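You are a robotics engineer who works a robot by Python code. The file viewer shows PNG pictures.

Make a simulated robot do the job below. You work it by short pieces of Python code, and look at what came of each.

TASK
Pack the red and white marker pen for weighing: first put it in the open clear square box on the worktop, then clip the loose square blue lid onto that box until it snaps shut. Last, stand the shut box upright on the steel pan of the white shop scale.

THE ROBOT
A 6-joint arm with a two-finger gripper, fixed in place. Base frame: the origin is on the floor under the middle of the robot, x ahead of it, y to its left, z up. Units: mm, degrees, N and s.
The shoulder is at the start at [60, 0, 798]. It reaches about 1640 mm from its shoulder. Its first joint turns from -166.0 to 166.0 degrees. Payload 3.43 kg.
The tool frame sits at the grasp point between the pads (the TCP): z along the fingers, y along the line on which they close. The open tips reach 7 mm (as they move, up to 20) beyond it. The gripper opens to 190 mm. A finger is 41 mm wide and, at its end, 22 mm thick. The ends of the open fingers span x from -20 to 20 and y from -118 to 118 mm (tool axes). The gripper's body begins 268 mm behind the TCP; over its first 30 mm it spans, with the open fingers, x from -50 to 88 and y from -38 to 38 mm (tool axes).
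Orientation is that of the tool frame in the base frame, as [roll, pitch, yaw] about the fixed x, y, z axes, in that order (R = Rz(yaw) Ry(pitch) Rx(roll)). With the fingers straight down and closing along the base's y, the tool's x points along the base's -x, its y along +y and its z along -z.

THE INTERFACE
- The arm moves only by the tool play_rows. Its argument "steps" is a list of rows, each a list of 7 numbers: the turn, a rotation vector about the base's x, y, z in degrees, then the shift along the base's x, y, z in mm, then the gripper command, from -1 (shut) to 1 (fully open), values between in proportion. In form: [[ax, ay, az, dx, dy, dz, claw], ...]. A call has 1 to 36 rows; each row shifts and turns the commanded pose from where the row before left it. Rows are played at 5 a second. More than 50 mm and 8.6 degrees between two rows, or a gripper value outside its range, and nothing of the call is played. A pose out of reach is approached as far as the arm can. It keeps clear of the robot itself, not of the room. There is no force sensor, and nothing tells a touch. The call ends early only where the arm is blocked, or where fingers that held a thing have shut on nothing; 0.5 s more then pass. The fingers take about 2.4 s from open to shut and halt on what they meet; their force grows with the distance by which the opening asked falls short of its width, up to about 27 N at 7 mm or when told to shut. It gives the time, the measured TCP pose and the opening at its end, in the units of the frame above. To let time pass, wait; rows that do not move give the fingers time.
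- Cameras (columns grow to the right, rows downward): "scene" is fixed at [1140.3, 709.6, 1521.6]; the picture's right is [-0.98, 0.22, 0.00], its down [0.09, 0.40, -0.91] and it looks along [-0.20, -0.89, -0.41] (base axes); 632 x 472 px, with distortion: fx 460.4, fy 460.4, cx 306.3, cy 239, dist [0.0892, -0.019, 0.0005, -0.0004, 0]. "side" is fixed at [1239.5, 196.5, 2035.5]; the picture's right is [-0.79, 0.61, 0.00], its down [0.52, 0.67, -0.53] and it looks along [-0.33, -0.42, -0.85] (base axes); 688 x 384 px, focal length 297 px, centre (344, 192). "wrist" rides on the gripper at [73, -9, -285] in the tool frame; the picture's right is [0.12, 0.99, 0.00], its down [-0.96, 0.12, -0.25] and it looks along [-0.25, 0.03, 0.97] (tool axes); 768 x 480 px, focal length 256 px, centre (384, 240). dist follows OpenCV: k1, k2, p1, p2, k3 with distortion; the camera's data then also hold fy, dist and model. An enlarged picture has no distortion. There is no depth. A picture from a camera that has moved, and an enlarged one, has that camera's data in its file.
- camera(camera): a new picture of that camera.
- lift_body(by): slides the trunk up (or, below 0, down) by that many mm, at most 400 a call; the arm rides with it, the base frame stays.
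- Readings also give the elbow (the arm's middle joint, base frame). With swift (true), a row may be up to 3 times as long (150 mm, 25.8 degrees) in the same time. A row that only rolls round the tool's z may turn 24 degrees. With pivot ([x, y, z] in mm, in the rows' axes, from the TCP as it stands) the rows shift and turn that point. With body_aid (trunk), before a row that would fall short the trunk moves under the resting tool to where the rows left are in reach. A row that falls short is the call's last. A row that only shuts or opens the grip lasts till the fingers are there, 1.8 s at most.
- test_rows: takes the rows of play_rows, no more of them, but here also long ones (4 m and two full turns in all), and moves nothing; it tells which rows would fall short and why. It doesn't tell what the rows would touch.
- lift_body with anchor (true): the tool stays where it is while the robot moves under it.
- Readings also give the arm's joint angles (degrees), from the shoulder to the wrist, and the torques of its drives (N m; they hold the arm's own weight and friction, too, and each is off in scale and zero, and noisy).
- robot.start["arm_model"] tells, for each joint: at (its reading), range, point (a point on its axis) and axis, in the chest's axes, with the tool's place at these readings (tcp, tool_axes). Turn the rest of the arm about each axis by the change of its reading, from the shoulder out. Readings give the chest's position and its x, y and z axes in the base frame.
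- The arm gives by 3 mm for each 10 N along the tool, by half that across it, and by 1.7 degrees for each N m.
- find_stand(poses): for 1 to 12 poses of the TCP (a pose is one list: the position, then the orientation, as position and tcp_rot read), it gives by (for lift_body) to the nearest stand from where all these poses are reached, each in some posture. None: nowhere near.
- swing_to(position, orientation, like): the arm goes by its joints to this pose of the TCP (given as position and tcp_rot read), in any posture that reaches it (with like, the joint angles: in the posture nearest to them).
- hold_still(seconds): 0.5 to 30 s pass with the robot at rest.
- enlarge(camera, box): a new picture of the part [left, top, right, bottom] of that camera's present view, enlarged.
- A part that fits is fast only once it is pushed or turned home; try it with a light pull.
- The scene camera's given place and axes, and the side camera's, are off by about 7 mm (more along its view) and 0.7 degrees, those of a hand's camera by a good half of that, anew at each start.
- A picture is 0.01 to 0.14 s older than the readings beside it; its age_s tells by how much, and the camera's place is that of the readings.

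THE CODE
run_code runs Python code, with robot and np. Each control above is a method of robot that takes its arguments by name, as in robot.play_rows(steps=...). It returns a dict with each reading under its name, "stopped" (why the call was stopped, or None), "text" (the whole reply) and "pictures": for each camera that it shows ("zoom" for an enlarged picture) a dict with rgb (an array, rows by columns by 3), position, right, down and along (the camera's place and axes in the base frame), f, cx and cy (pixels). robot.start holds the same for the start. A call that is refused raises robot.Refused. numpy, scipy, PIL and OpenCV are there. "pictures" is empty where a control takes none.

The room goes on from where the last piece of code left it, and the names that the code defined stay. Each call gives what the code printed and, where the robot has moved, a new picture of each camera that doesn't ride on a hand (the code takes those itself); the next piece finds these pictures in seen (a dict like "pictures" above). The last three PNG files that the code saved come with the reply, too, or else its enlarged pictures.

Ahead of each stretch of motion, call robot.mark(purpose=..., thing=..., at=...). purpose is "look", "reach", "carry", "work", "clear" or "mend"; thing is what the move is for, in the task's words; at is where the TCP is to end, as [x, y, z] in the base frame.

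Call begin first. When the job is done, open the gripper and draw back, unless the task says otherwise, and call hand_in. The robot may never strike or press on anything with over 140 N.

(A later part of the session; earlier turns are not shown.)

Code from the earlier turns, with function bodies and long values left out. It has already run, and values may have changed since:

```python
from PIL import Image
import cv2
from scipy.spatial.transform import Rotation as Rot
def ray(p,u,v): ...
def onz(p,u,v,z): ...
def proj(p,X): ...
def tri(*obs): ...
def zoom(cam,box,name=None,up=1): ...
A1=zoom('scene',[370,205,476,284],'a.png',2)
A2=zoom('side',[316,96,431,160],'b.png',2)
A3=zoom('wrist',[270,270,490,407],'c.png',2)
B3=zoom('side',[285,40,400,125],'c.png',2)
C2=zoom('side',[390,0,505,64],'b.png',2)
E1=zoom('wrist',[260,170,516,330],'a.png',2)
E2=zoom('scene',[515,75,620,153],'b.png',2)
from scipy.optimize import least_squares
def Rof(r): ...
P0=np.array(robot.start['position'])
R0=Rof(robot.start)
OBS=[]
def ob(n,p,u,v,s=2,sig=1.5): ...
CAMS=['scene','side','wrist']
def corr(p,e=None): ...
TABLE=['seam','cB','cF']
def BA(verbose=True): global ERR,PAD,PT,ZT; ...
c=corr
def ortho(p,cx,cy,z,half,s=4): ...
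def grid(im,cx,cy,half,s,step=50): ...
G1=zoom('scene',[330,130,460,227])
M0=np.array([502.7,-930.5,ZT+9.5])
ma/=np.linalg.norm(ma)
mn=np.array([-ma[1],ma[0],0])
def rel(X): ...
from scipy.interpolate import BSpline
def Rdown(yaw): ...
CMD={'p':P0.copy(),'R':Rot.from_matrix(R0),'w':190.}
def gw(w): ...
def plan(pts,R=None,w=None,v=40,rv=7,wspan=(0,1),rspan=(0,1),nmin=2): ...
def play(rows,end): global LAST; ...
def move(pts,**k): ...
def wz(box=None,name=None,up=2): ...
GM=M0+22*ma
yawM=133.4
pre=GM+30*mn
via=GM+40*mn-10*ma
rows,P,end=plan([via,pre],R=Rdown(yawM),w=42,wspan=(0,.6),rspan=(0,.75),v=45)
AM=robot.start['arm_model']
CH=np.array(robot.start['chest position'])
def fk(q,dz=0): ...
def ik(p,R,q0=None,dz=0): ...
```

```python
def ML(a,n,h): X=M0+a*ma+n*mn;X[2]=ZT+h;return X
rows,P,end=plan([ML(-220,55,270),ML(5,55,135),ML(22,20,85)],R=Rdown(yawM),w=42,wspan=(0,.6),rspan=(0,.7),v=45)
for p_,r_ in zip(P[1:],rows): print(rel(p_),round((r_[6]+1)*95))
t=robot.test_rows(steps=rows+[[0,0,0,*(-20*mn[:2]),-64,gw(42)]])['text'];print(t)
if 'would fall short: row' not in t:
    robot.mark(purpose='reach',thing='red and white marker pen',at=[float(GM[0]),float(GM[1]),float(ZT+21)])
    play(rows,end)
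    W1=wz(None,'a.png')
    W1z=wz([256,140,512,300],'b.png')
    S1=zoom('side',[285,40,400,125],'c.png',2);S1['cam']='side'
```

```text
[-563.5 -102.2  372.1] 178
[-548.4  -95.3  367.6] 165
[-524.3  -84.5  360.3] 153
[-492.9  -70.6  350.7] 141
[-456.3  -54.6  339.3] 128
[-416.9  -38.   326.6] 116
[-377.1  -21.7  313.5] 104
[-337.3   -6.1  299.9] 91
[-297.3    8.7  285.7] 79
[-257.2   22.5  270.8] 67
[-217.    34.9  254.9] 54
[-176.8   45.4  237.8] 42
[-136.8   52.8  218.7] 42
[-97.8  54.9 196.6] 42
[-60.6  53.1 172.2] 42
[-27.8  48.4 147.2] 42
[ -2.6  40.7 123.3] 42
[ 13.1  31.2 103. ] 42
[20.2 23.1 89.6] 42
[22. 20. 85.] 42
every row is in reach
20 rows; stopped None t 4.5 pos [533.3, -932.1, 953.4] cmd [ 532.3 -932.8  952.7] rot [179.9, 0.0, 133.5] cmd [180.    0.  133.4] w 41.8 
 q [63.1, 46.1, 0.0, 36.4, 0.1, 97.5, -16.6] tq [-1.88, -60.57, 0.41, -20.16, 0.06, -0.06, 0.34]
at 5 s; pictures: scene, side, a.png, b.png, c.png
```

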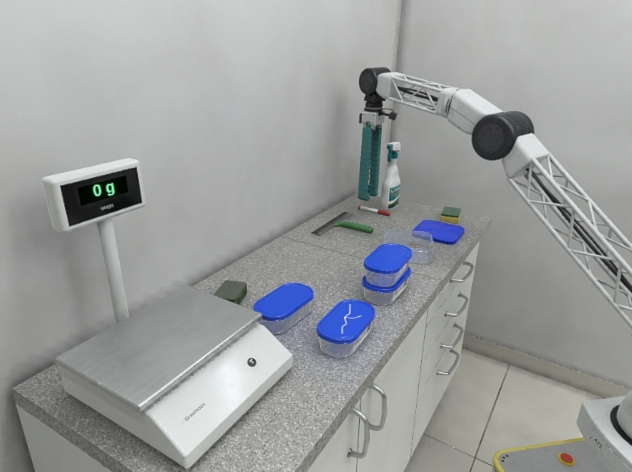

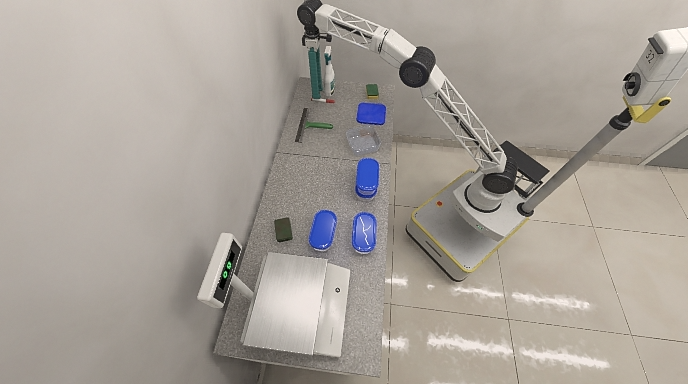

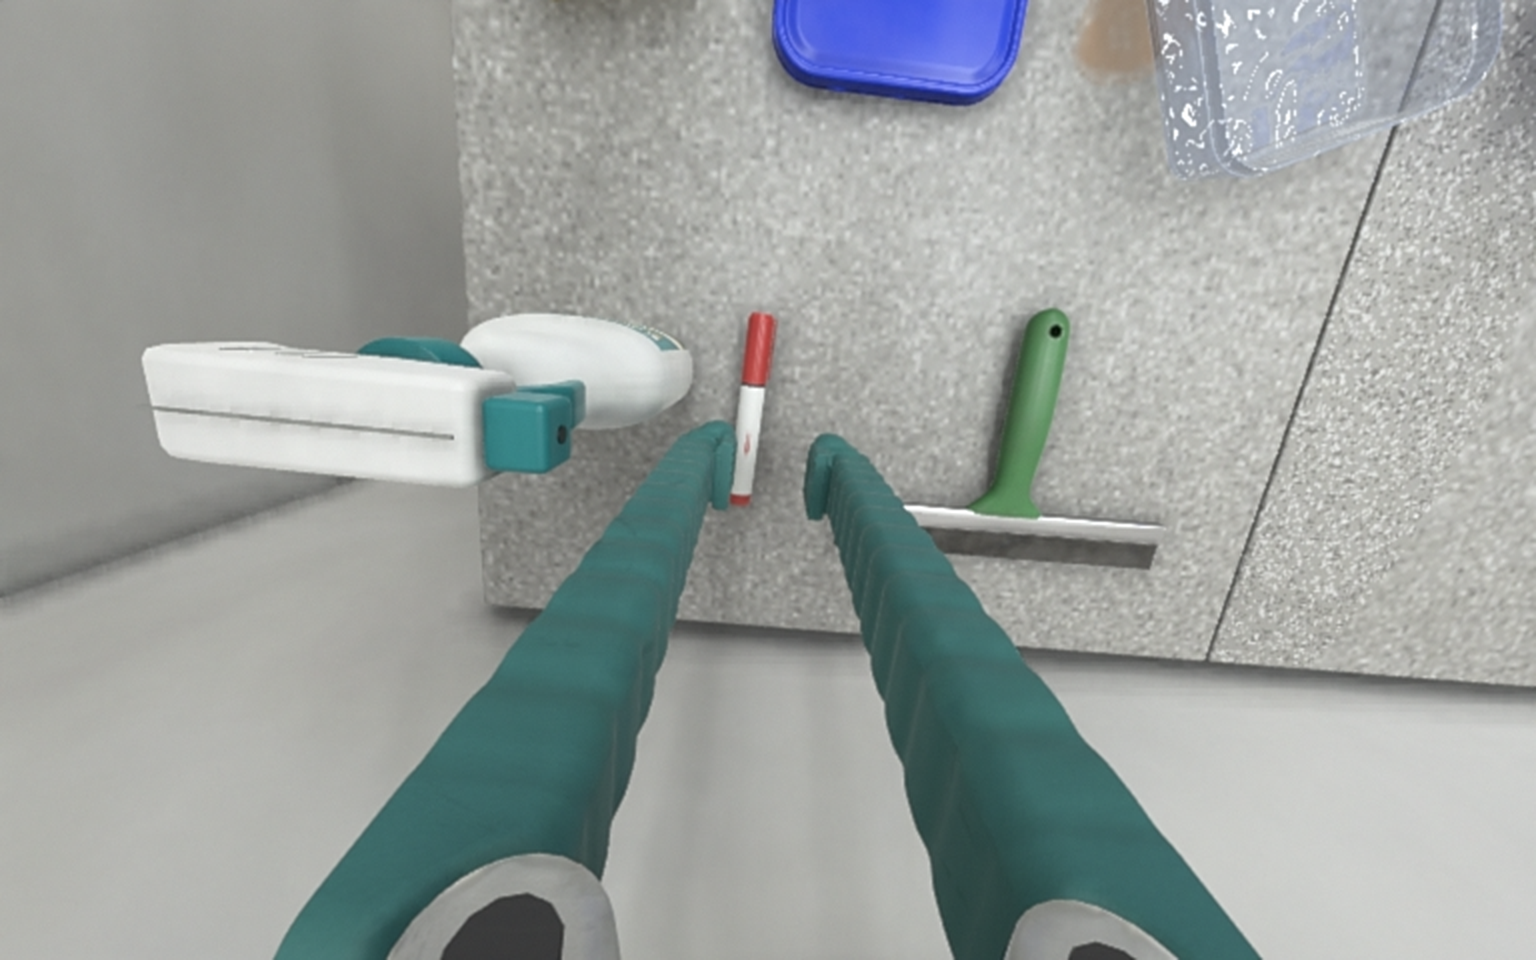

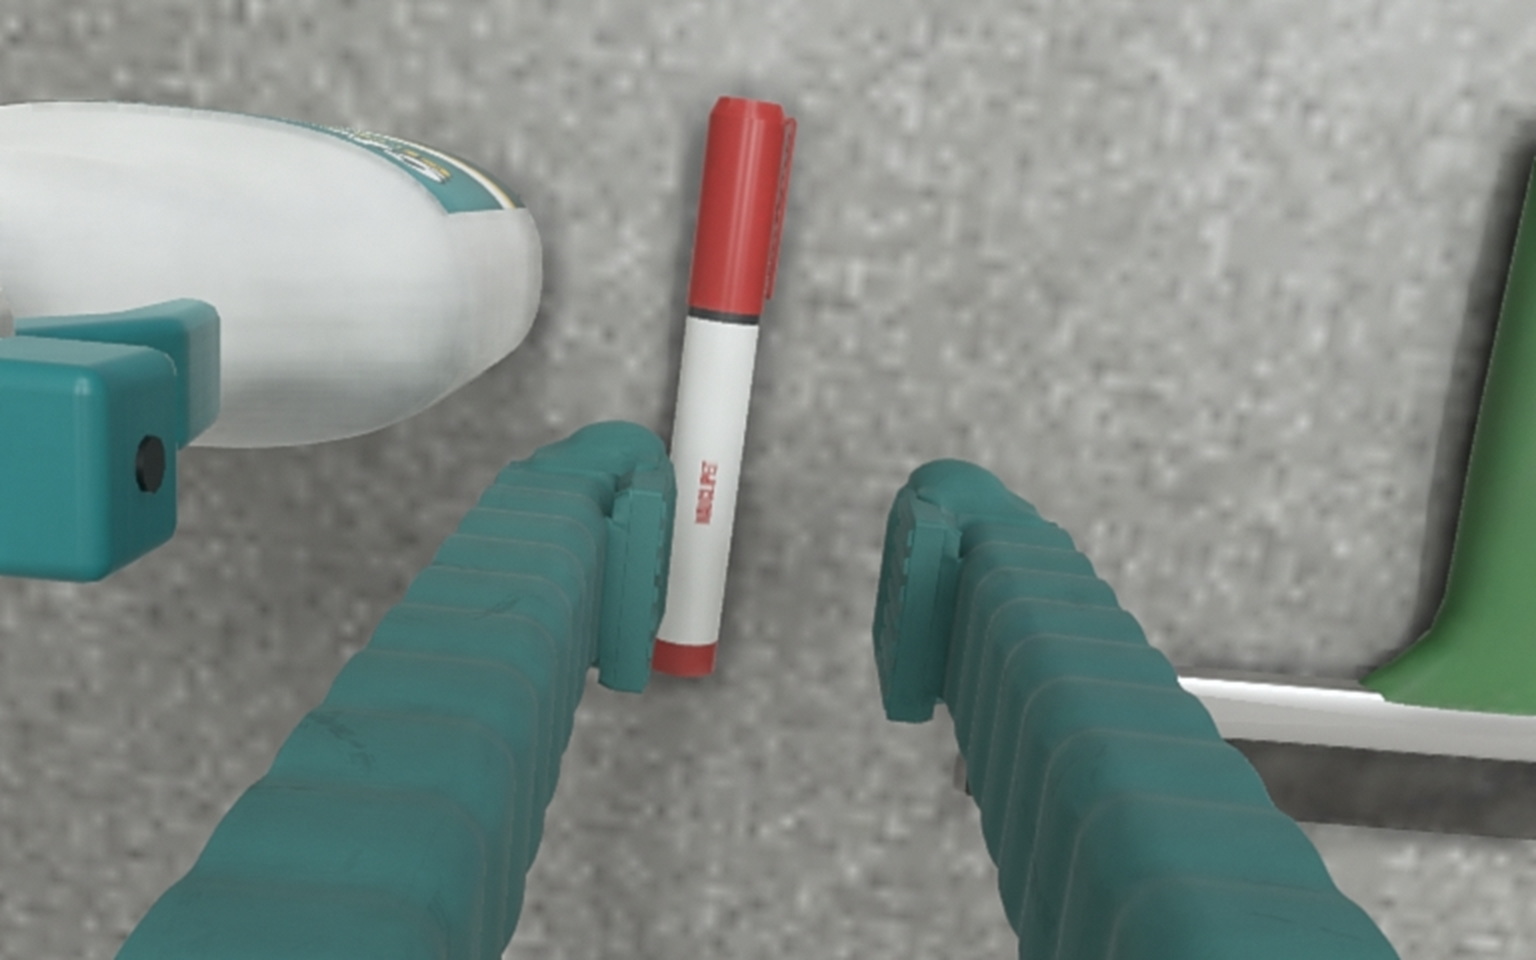

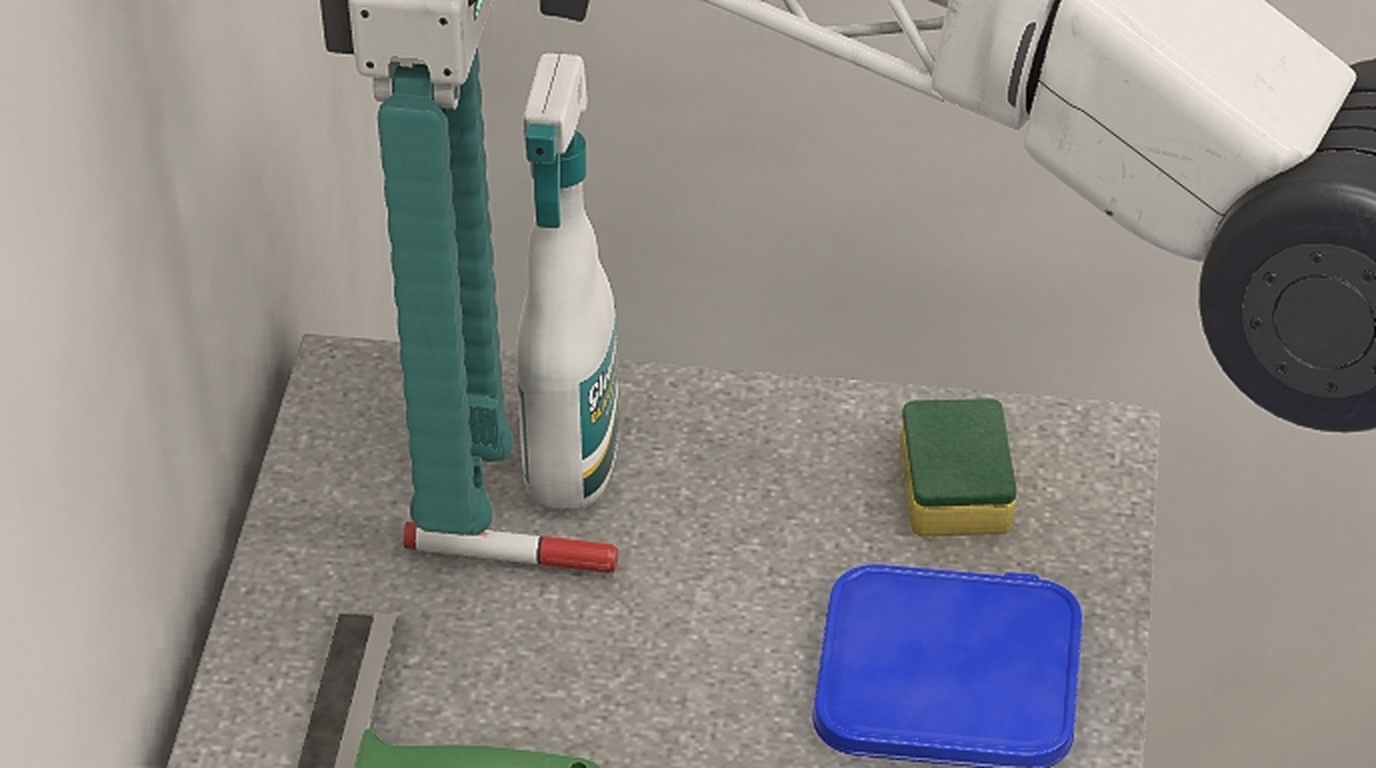

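```python
ob('hole',W1,1055,330,2,.6);ob('cB',W1,486,603,2,1)
ob('noz',W1z,150,464,2,3);ob('noz',G1,570,170);ob('noz',B3,539,151)
W1b=wz([380,20,636,180],'a.png')
def texmatch(pa,pb,cands,tag,half=14,srch=6,s=3,th=.6,sig=1.):
    out=[]
    for i,(x,y) in enumerate(cands):
        a=ortho(pa,x,y,ZT,half,s);b=ortho(pb,x,y,ZT,half+srch,s)
        if a.max(2).min()==0 or b.max(2).min()==0: continue
        if np.ptp(a.astype(int),axis=2).max()>45 or np.ptp(b.astype(int),axis=2).max()>45: continue
        g=lambda im:(lambda f:cv2.GaussianBlur(f,(0,0),1.5)-cv2.GaussianBlur(f,(0,0),10))(im.astype(np.float32).mean(2))
        m=cv2.matchTemplate(g(b),g(a),cv2.TM_CCOEFF_NORMED);_,mx,_,(u,v)=cv2.minMaxLoc(m)
        if mx<th or min(u,v)==0 or max(u,v)==m.shape[0]-1: continue
        du=(m[v,u-1]-m[v,u+1])/2/(m[v,u-1]+m[v,u+1]-2*mx);dv=(m[v-1,u]-m[v+1,u])/2/(m[v-1,u]+m[v+1,u]-2*mx)
        dx=(u+du)/s-srch;dy=-((v+dv)/s-srch);n=f'{tag}{i}'
        ob(n,pa,*proj(c(pa),[x,y,ZT])[0],1,sig);ob(n,pb,*proj(c(pb),[x+dx,y+dy,ZT])[0],1,sig);TABLE.append(n)
        out.append((x,y,round(mx,2),round(float(dx),1),round(float(dy),1)))
    return out
print(texmatch(A3,W1b,[(x,y) for x in range(380,700,45) for y in range(-860,-640,45)],'ta'))
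BA()
for u,v in ((751,102),(723,318),(683,668)): print(rel(onz(c(W1z),u/2,v/2,ZT+9.5)))
print(np.linalg.norm(onz(c(W1z),686/2,330/2,ZT+9.5)-onz(c(W1z),757/2,338/2,ZT+9.5)))
S2=zoom('scene',[330,100,450,190],'b.png',2);S2['cam']='scene'
```

```text
[(425, -815, 0.96, -1.7, 1.8), (425, -770, 0.98, -1.8, 1.7), (470, -815, 0.98, -1.9, 1.9), (470, -770, 0.98, -1.9, 1.8), (470, -725, 0.96, -1.9, 1.7), (515, -770, 0.93, -2.1, 1.9), (515, -725, 0.98, -2.1, 1.8), (515, -680, 0.98, -2.1, 1.7), (560, -725, 0.95, -2.2, 1.9), (560, -680, 0.97, -2.3, 1.7), (605, -680, 0.98, -2.4, 1.8)]
cost 9.74468554346912 n 191
scene [ 0.55 -0.22 -0.56  0.65  2.53  2.89] [0.11 0.1  0.13 2.96 3.39 3.42]
side [-0.17  0.36 -0.14  0.54 -0.49  2.89] [0.12 0.11 0.11 2.91 3.2  3.75]
wrist [-0.49  0.07  0.24 -2.72  0.92 -1.65] [0.08 0.1  0.08 0.75 1.03 2.71]
pad [ 18.7  87.7 -31.7] [0.5 0.6 2.9] ZT 867.7 2.8
T [1083.7  -27.1  932.8] [2.2 3.4 4.3]
cB [  485.7 -1190.7   867.5] [1.2 1.6 3. ]
cF [  77.1 -783.7  867.7] [1.3 1.4 2.9]
dot [ 285.7 -227.9  280.9] [2.7 2.4 4.3]
fl [ 2.023e+02 -4.590e+02  1.000e-01] [3.  3.  1.9]
hole [ 590.2 -736.6  890.9] [1.  1.1 2.8]
k0 [ 856.9 -152.6  922.9] [1.8 1.7 2.7]
k1 [ 827.8 -207.   922.8] [1.7 1.6 2.7]
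k2 [ 816.9 -151.   922.8] [1.8 1.6 2.7]
k3 [881.2 -92.7 923.5] [2.1 3.  3.7]
noz [ 460.8 -936.  1127.2] [0.9 1.2 3.2]
p1 [1211.2 -289.7  971.3] [2.5 4.1 3.9]
p2 [1050.7 -130.   971.3] [2.4 3.6 4. ]
p3 [1270.7   91.1  971. ] [2.6 3.2 4. ]
p4 [1430.4  -68.2  971.4] [2.9 3.6 4. ]
seam [ 500.  -362.3  867.6] [1.6 1.6 2.7]
ta11 [ 468.4 -813.4  867.7] [0.8 0.7 2.9]
ta12 [ 468.4 -768.6  867.7] [0.8 0.8 2.9]
ta13 [ 468.3 -723.8  867.7] [0.8 0.9 2.9]
ta17 [ 513.1 -768.5  867.8] [0.8 0.8 2.9]
ta18 [ 513.1 -723.7  867.8] [0.8 0.9 2.9]
ta19 [ 513.  -678.9  867.8] [0.9 1.  2.9]
ta23 [ 557.8 -723.6  867.9] [0.9 1.  2.9]
ta24 [ 557.8 -678.8  867.9] [0.9 1.1 2.9]
ta29 [ 602.6 -678.7  867.9] [1.  1.1 2.9]
ta6 [ 423.7 -813.5  867.7] [0.8 0.7 2.9]
ta7 [ 423.6 -768.6  867.7] [0.8 0.8 2.9]
  res F-- scene [ 2.2 -0.2]
[-68.8   4.    9.6]
[-20.3   3.1   9.6]
[66.1  2.8  9.6]
16.72979482419862
at 5 s; pictures: a.png, b.png
```

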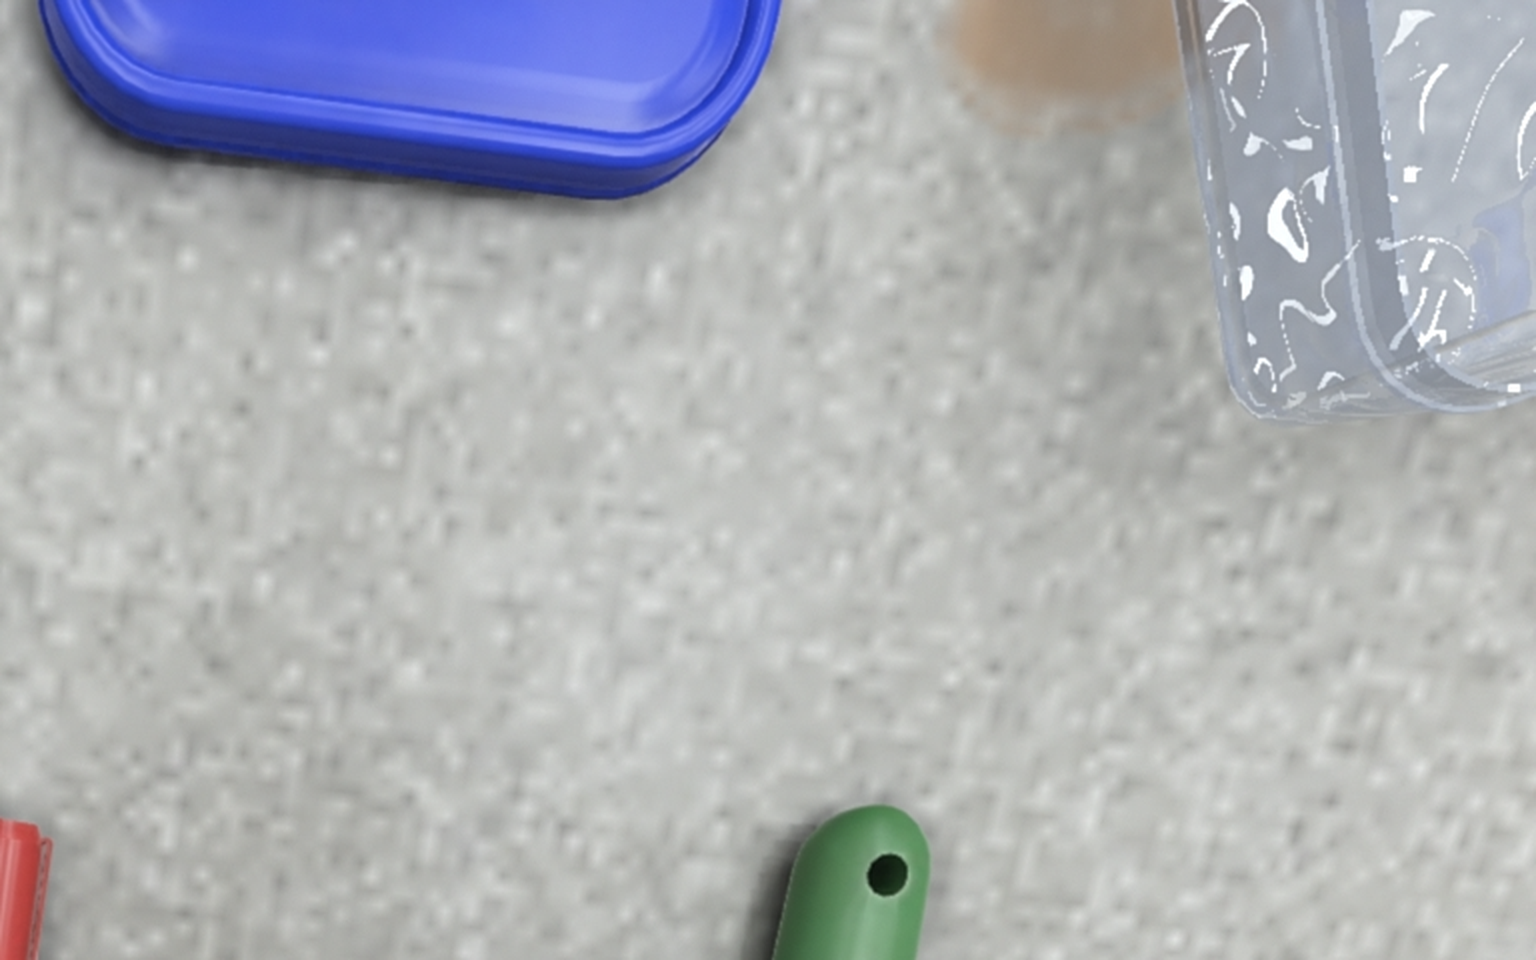

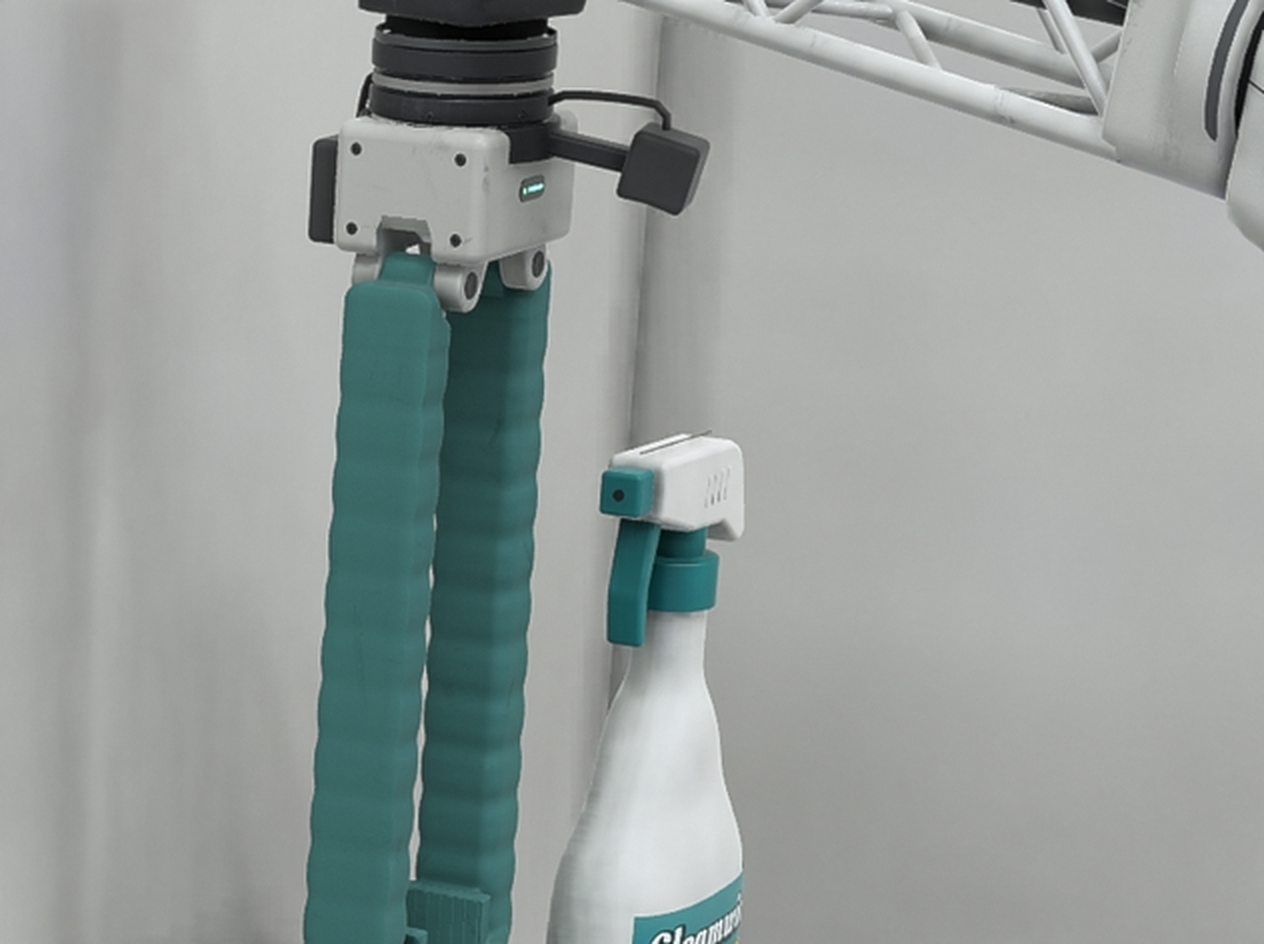

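```python
def toolray(p,u,v,P,R):
    o,d=ray(c(p),u/2,v/2);return R.T@(o-P),R.T@d
for nm,p,u,v,y in (('far bottom scene',E2,305,600,-106.5),('near bottom scene',E2,865,757,106.5),('far side',C2,430,342,-106.5),('near side',C2,845,591,106.5)):
    o,d=toolray(p,u,v,P0,R0);X=o+d*(y-o[1])/d[1];cs=abs(d[1])/np.hypot(d[1],d[2]);print(nm,X.round(1),'tip z',X[2]-11/cs+11)
for nm,u,v in (('L',257,370),('R',1228,490)):
    o,d=toolray(E1,u,v,P0,R0);print(nm,[(o+d*(z-o[2])/d[2]).round(1) for z in (-31,-4,0)])
S3=zoom('scene',[330,160,436,239],'b.png',2);S3['cam']='scene'
P1=np.array(LAST['position']);R1=Rof(LAST)
print(proj(c(S3),[P1+R1@[0,32,19.8],P1+R1@[0,-32,19.8]])*2)
```

```text
far bottom scene [   3.5 -106.5    9.4] tip z 9.220172982461023
near bottom scene [  3.2 106.5   9.3] tip z 8.965877508690992
far side [  10.6 -106.5   12.7] tip z 8.856701750869277
near side [ 19.  106.5  17.2] tip z 11.039410466309942
L [array([  2.6, -86.3, -31. ]), array([ -4.5, -94.2,  -4. ]), array([ -5.6, -95.3,   0. ])]
R [array([  0.5,  83.4, -31. ]), array([-6.9, 93.4, -4. ]), array([-8. , 94.9,  0. ])]
[[397.96856264 472.14929513]
 [487.79969892 421.57114035]]
at 5 s; pictures: b.png
```

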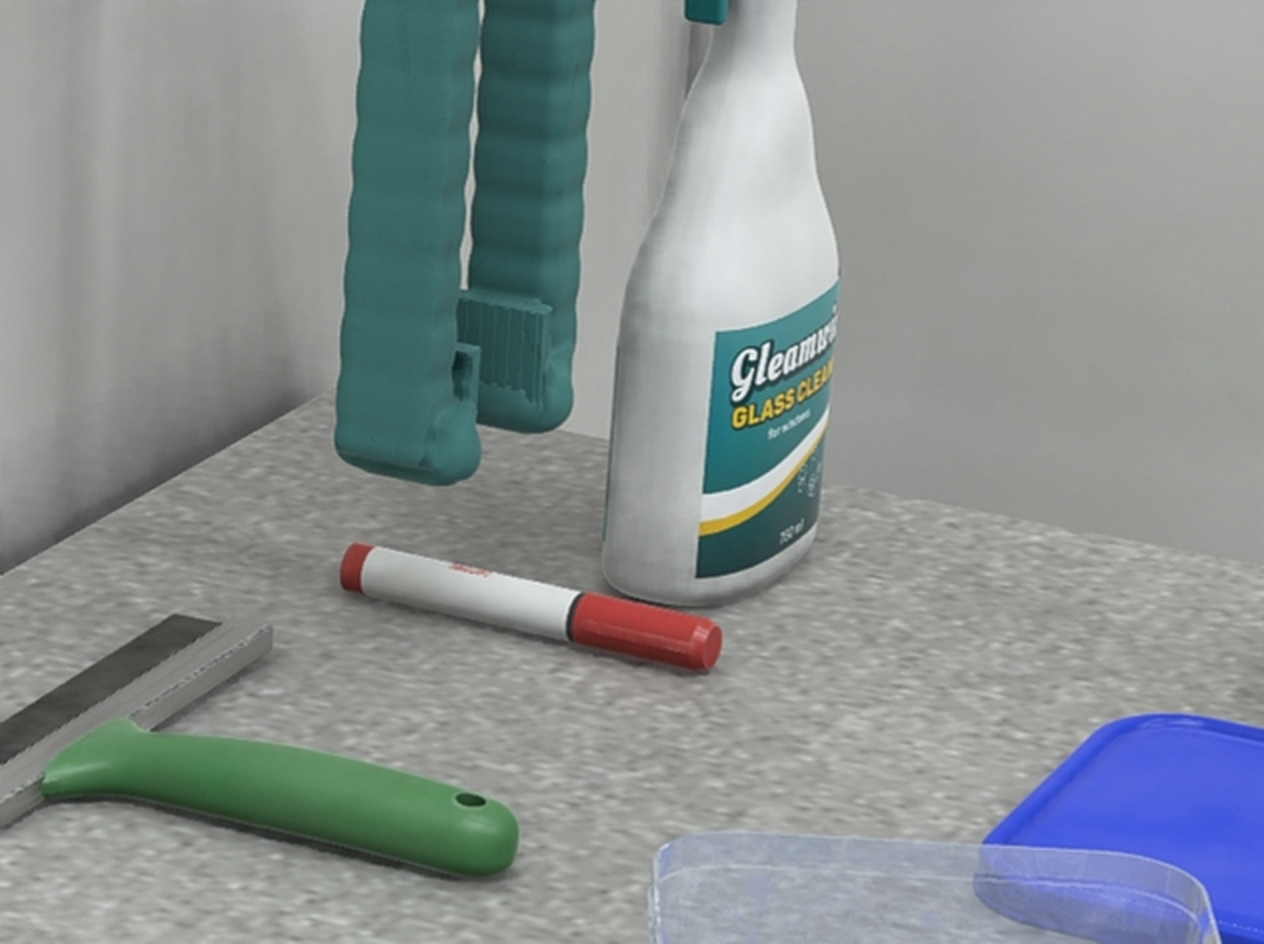

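```python
import inspect
def BA(verbose=True):
    global ERR,PT,ZT,PAD
    names=sorted({o[0] for o in OBS if o[0][0]!='F'})
    x0=list(np.concatenate([ERR[k] for k in CAMS]))+[*PAD,ZT]
    for n in names: x0+=list(PT[n]) if n in PT else list(tri(*[(c(o[1]),o[2],o[3]) for o in OBS if o[0]==n])[0])
    def unpack(x):
        return {c:x[6*i:6*i+6] for i,c in enumerate(CAMS)},x[18:21],x[21],{n:x[22+3*i:25+3*i] for i,n in enumerate(names)}
    def f(x):
        E,pad,zt,P=unpack(x);r=[];cache={}
        for n,p,u,v,s in OBS:
            if n[0]=='F': X=P0+R0@(pad*[1 if n[1]=='+' else -1,1 if n[2]=='+' else -1,1])
            else: X=P[n]
            if id(p) not in cache: cache[id(p)]=corr(p,E[p['cam']])
            r+=list((proj(cache[id(p)],X)[0]-[u,v])/s)
        for c in CAMS:
            k=.55 if c=='wrist' else 1
            r+=list(E[c]/(k*np.array([.45,.45,.45,4,4,7])))
        for n in TABLE: r.append((P[n][2]-zt)/(.3 if n[0]=='t' else 1))
        r.append(P['fl'][2]/2);r.append((pad[0]-19.5)/1.5);r.append((pad[2]+33.7)/.7)
        for a in ('p2','p3','p4'): r.append((P[a][2]-P['p1'][2])/1.5)
        return np.array(r)
    s=least_squares(f,np.array(x0,float),loss='soft_l1')
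    ERR,PAD,ZT,PT=unpack(s.x)
    sd=np.sqrt(np.diag(np.linalg.inv(s.jac.T@s.jac)))
    print('cost',s.cost,'n',len(s.fun))
    for i,k in enumerate(CAMS): print(k,ERR[k].round(2),sd[6*i:6*i+6].round(2))
    print('pad',PAD.round(1),'ZT',round(ZT,1),sd[21].round(1),'pan',np.mean([PT[a] for a in ('p1','p2','p3','p4')],0).round(1))
BA()
print([rel(onz(c(W1z),u/2,v/2,ZT+9)) for u,v in ((751,102),(723,318),(683,668))])
G=ML(21,2.5,20.5);print(G)
move([ML(21.5,4,55),G],v=20)
S4=zoom('scene',[330,160,436,239],'a.png',2);S4['cam']='scene'
W2=wz(None,'b.png');W2z=wz([256,140,512,300],'c.png')
```

```text
cost 10.000902127154562 n 192
scene [ 0.57 -0.22 -0.59  0.67  1.84  1.84] [0.1  0.1  0.12 2.95 3.04 3.  ]
side [-0.15  0.36 -0.15  0.59 -0.68  1.32] [0.12 0.11 0.11 2.91 3.18 2.84]
wrist [-0.47  0.06  0.22 -2.65  1.47 -3.25] [0.08 0.09 0.08 0.73 0.68 1.42]
pad [ 18.7  87.7 -33.6] ZT 869.4 1.6 pan [1240.8  -99.   972.3]
[array([-68.8,   4. ,  10.7]), array([-20.2,   3.1,  10.7]), array([66.2,  2.8, 10.7])]
[ 518.9398155  -944.04689605  889.87693336]
5 rows; stopped None t 6.0 pos [518.3, -944.4, 889.3] cmd [ 518.9 -944.   889.9] rot [-180.0, 0.1, 133.5] cmd [180.    0.  133.4] w 41.8 
 q [64.1, 45.3, 0.0, 45.1, 0.1, 89.5, -17.7] tq [-1.42, -60.49, -0.02, -20.44, 0.09, 0.09, 0.36]
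at 6 s; pictures: scene, side, a.png, b.png, c.png
```

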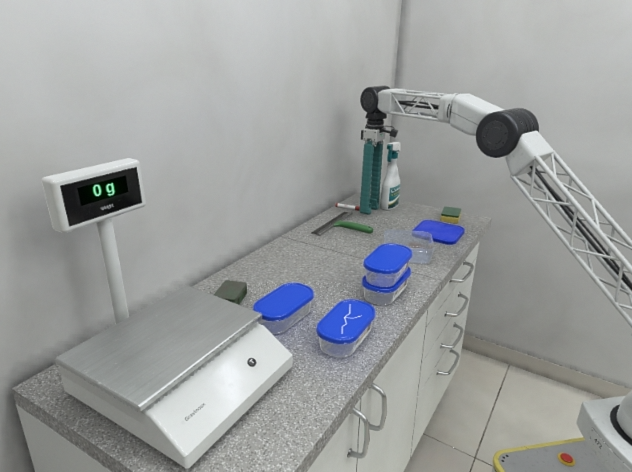

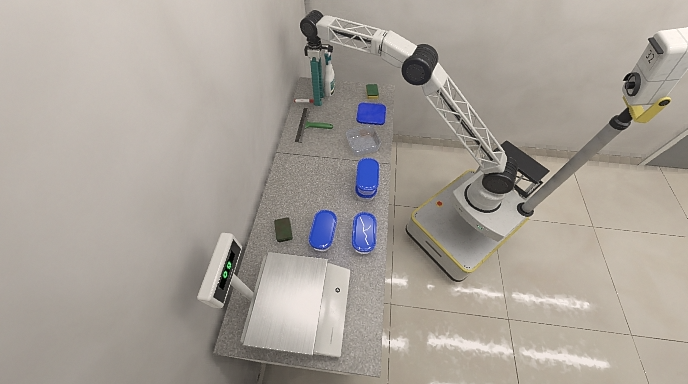

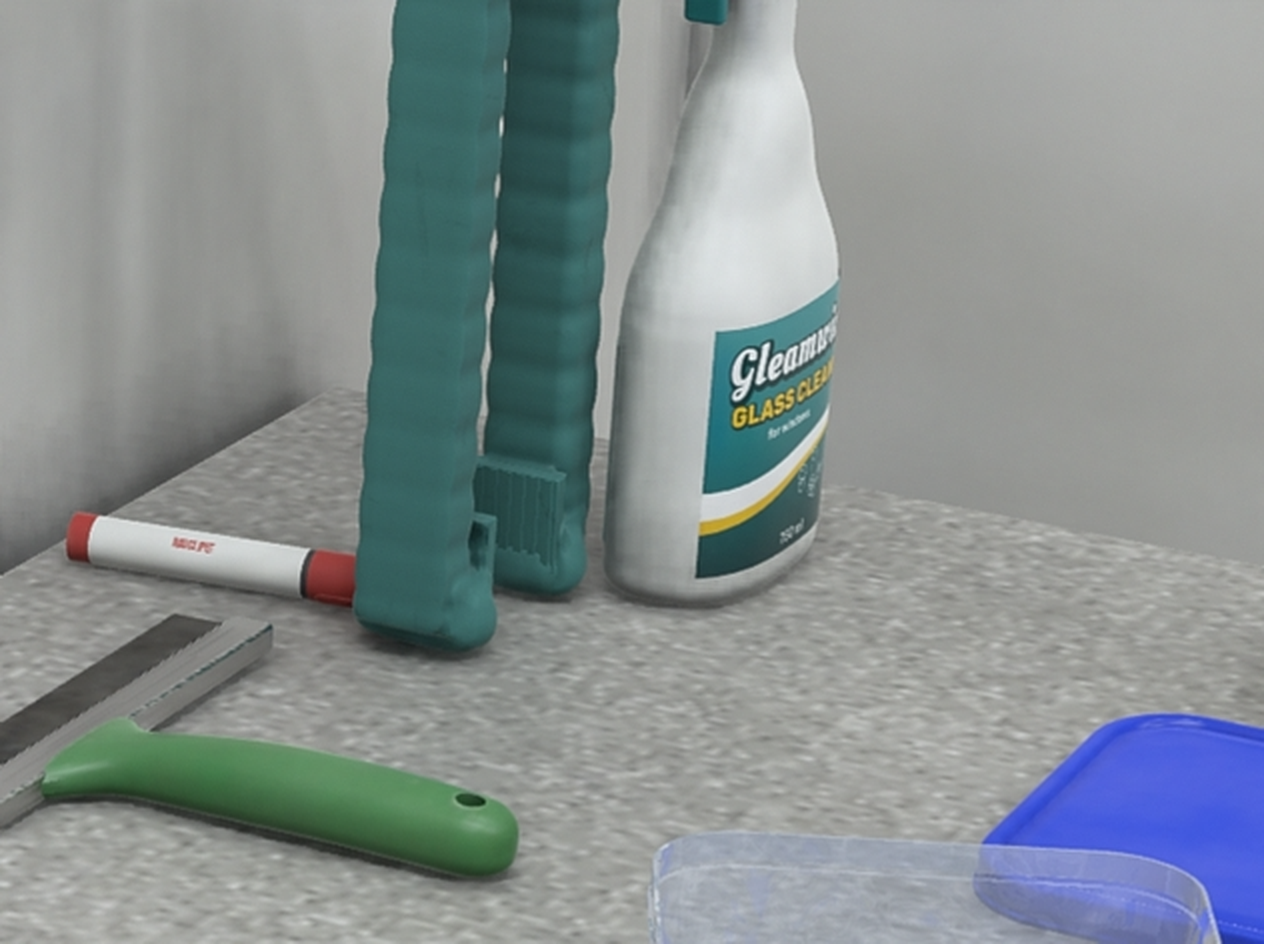

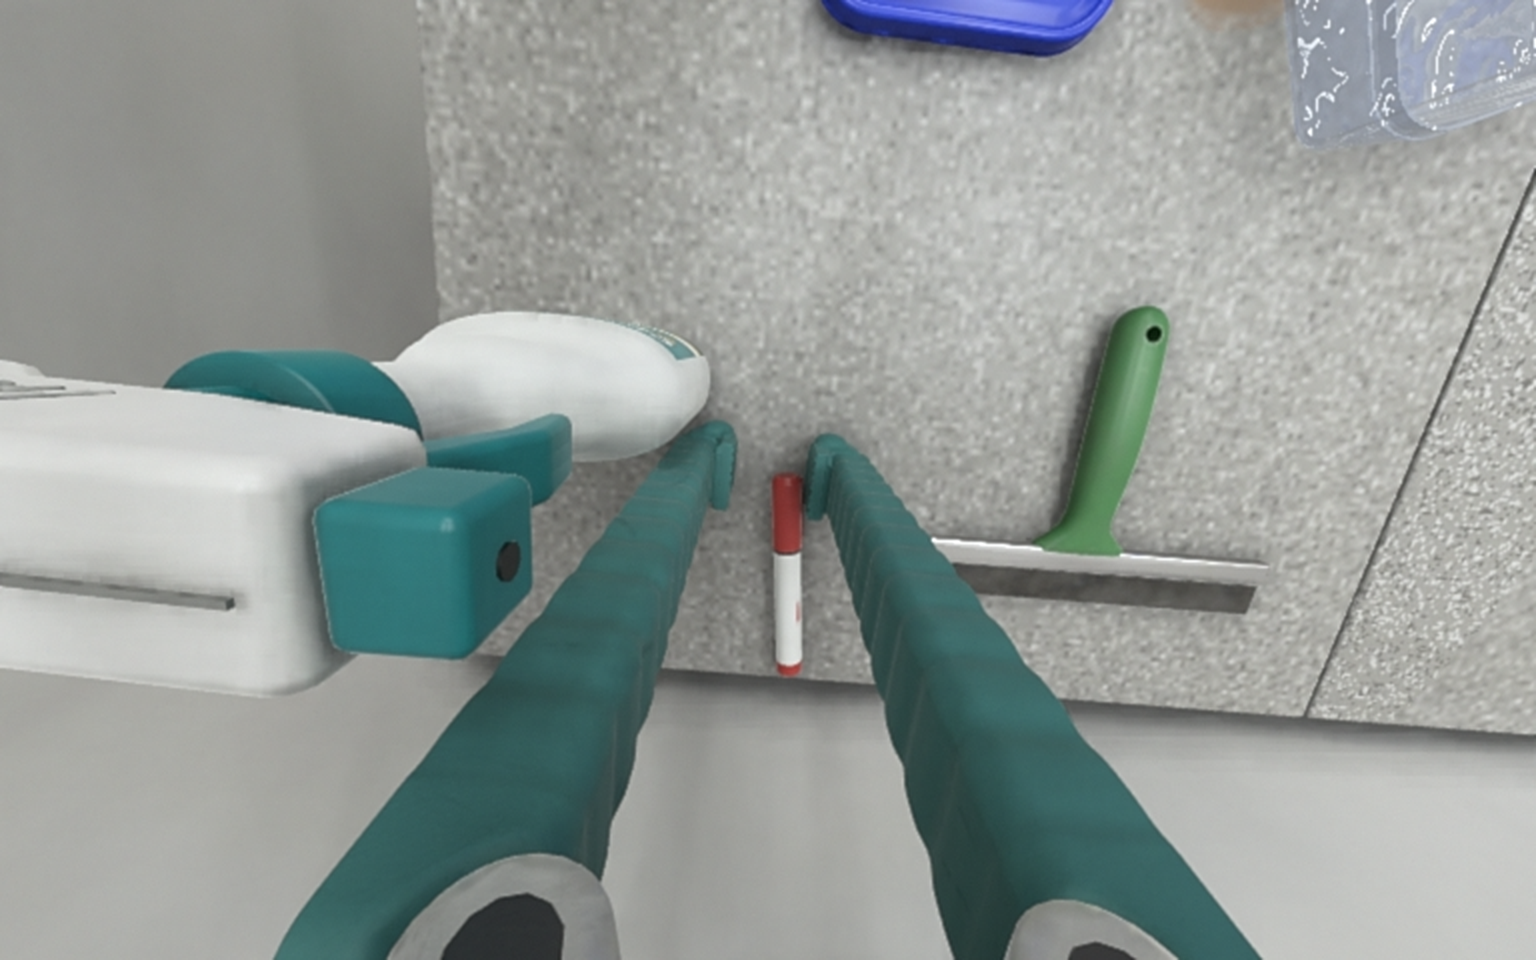

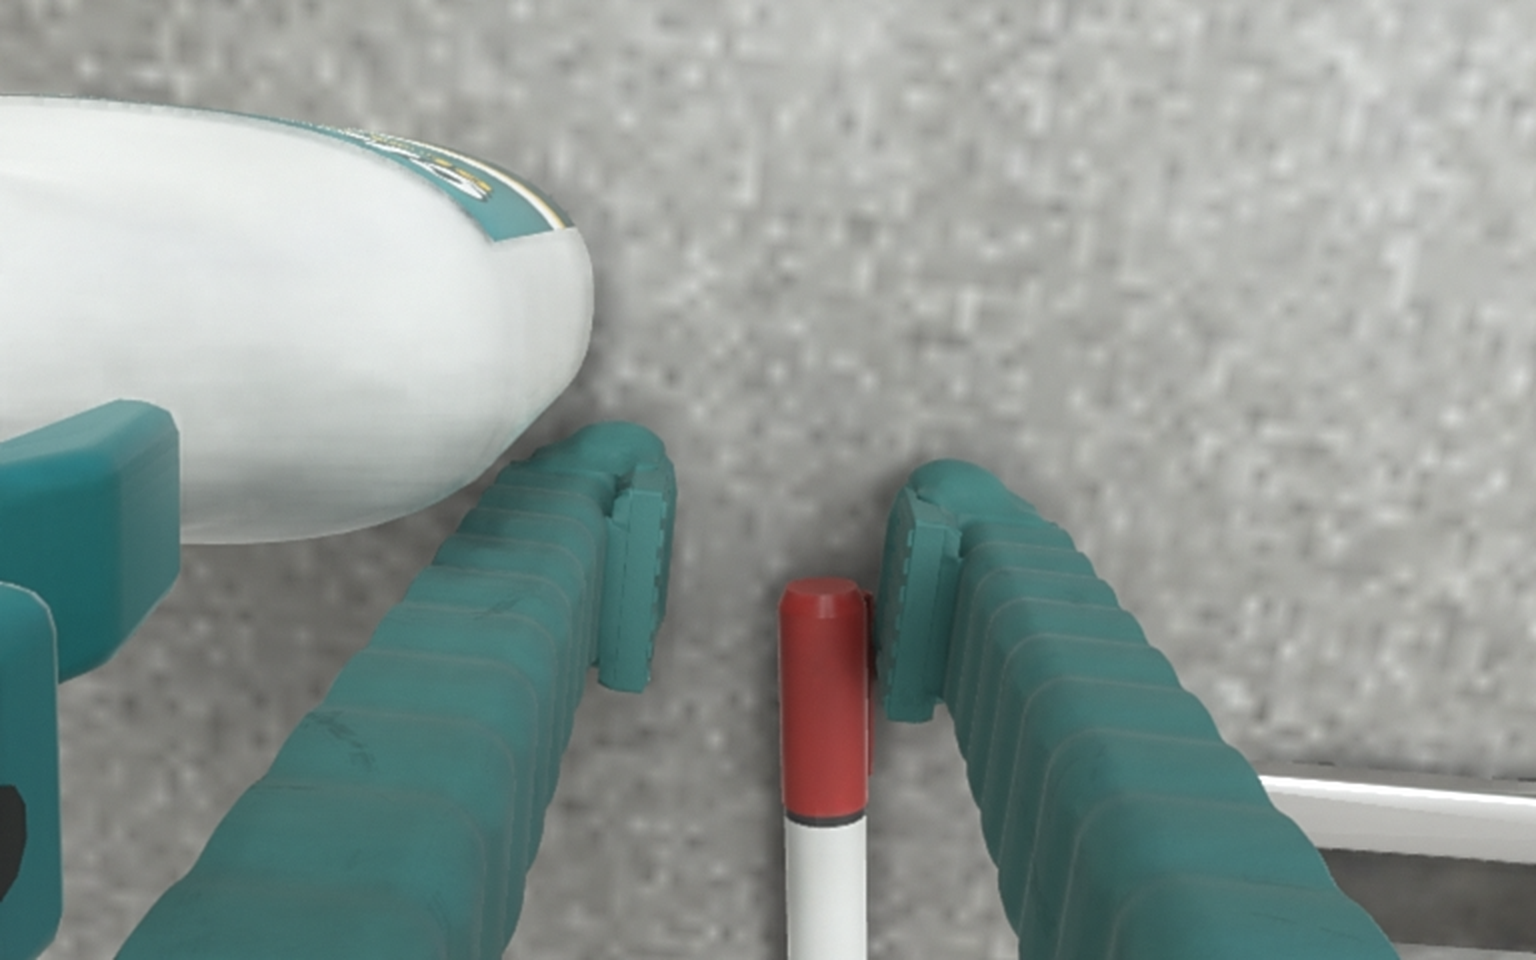

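```python
W3=wz([290,220,500,351],'a.png')
S5=zoom('side',[260,60,375,124],'b.png',2);S5['cam']='side'
S6=zoom('scene',[290,70,480,240],'c.png',2);S6['cam']='scene'
print([rel(onz(c(W2),u/2,v/2,ZT+9)) for u,v in ((786,478),(788,552),(789,672))])
print([rel(onz(c(W2z),u/2,v/2,ZT+9)) for u,v in ((822,585),(826,816))])
print('back edge',[rel(onz(c(W2),u/2,v/2,ZT)) for u,v in ((680,670),(860,683),(1307,717))])
print('squeegee',rel(onz(c(B3),400/2,614/2,ZT+8)),rel(onz(c(B3),340/2,614/2,ZT+3)))
```

```text
[array([25.9, 10.2, 10.7]), array([73.7, 17.7, 10.7]), array([160. ,  29.5,  10.7])]
[array([24.1, 10. , 10.7]), array([73.7, 17.3, 10.7])]
back edge [array([173.6, -44.6,   1.7]), array([169.2,  81.2,   1.7]), array([159.5, 403.6,   1.7])]
squeegee [54.5 71.5  9.7] [92.8 72.   4.7]
at 6 s; pictures: a.png, b.png, c.png
```

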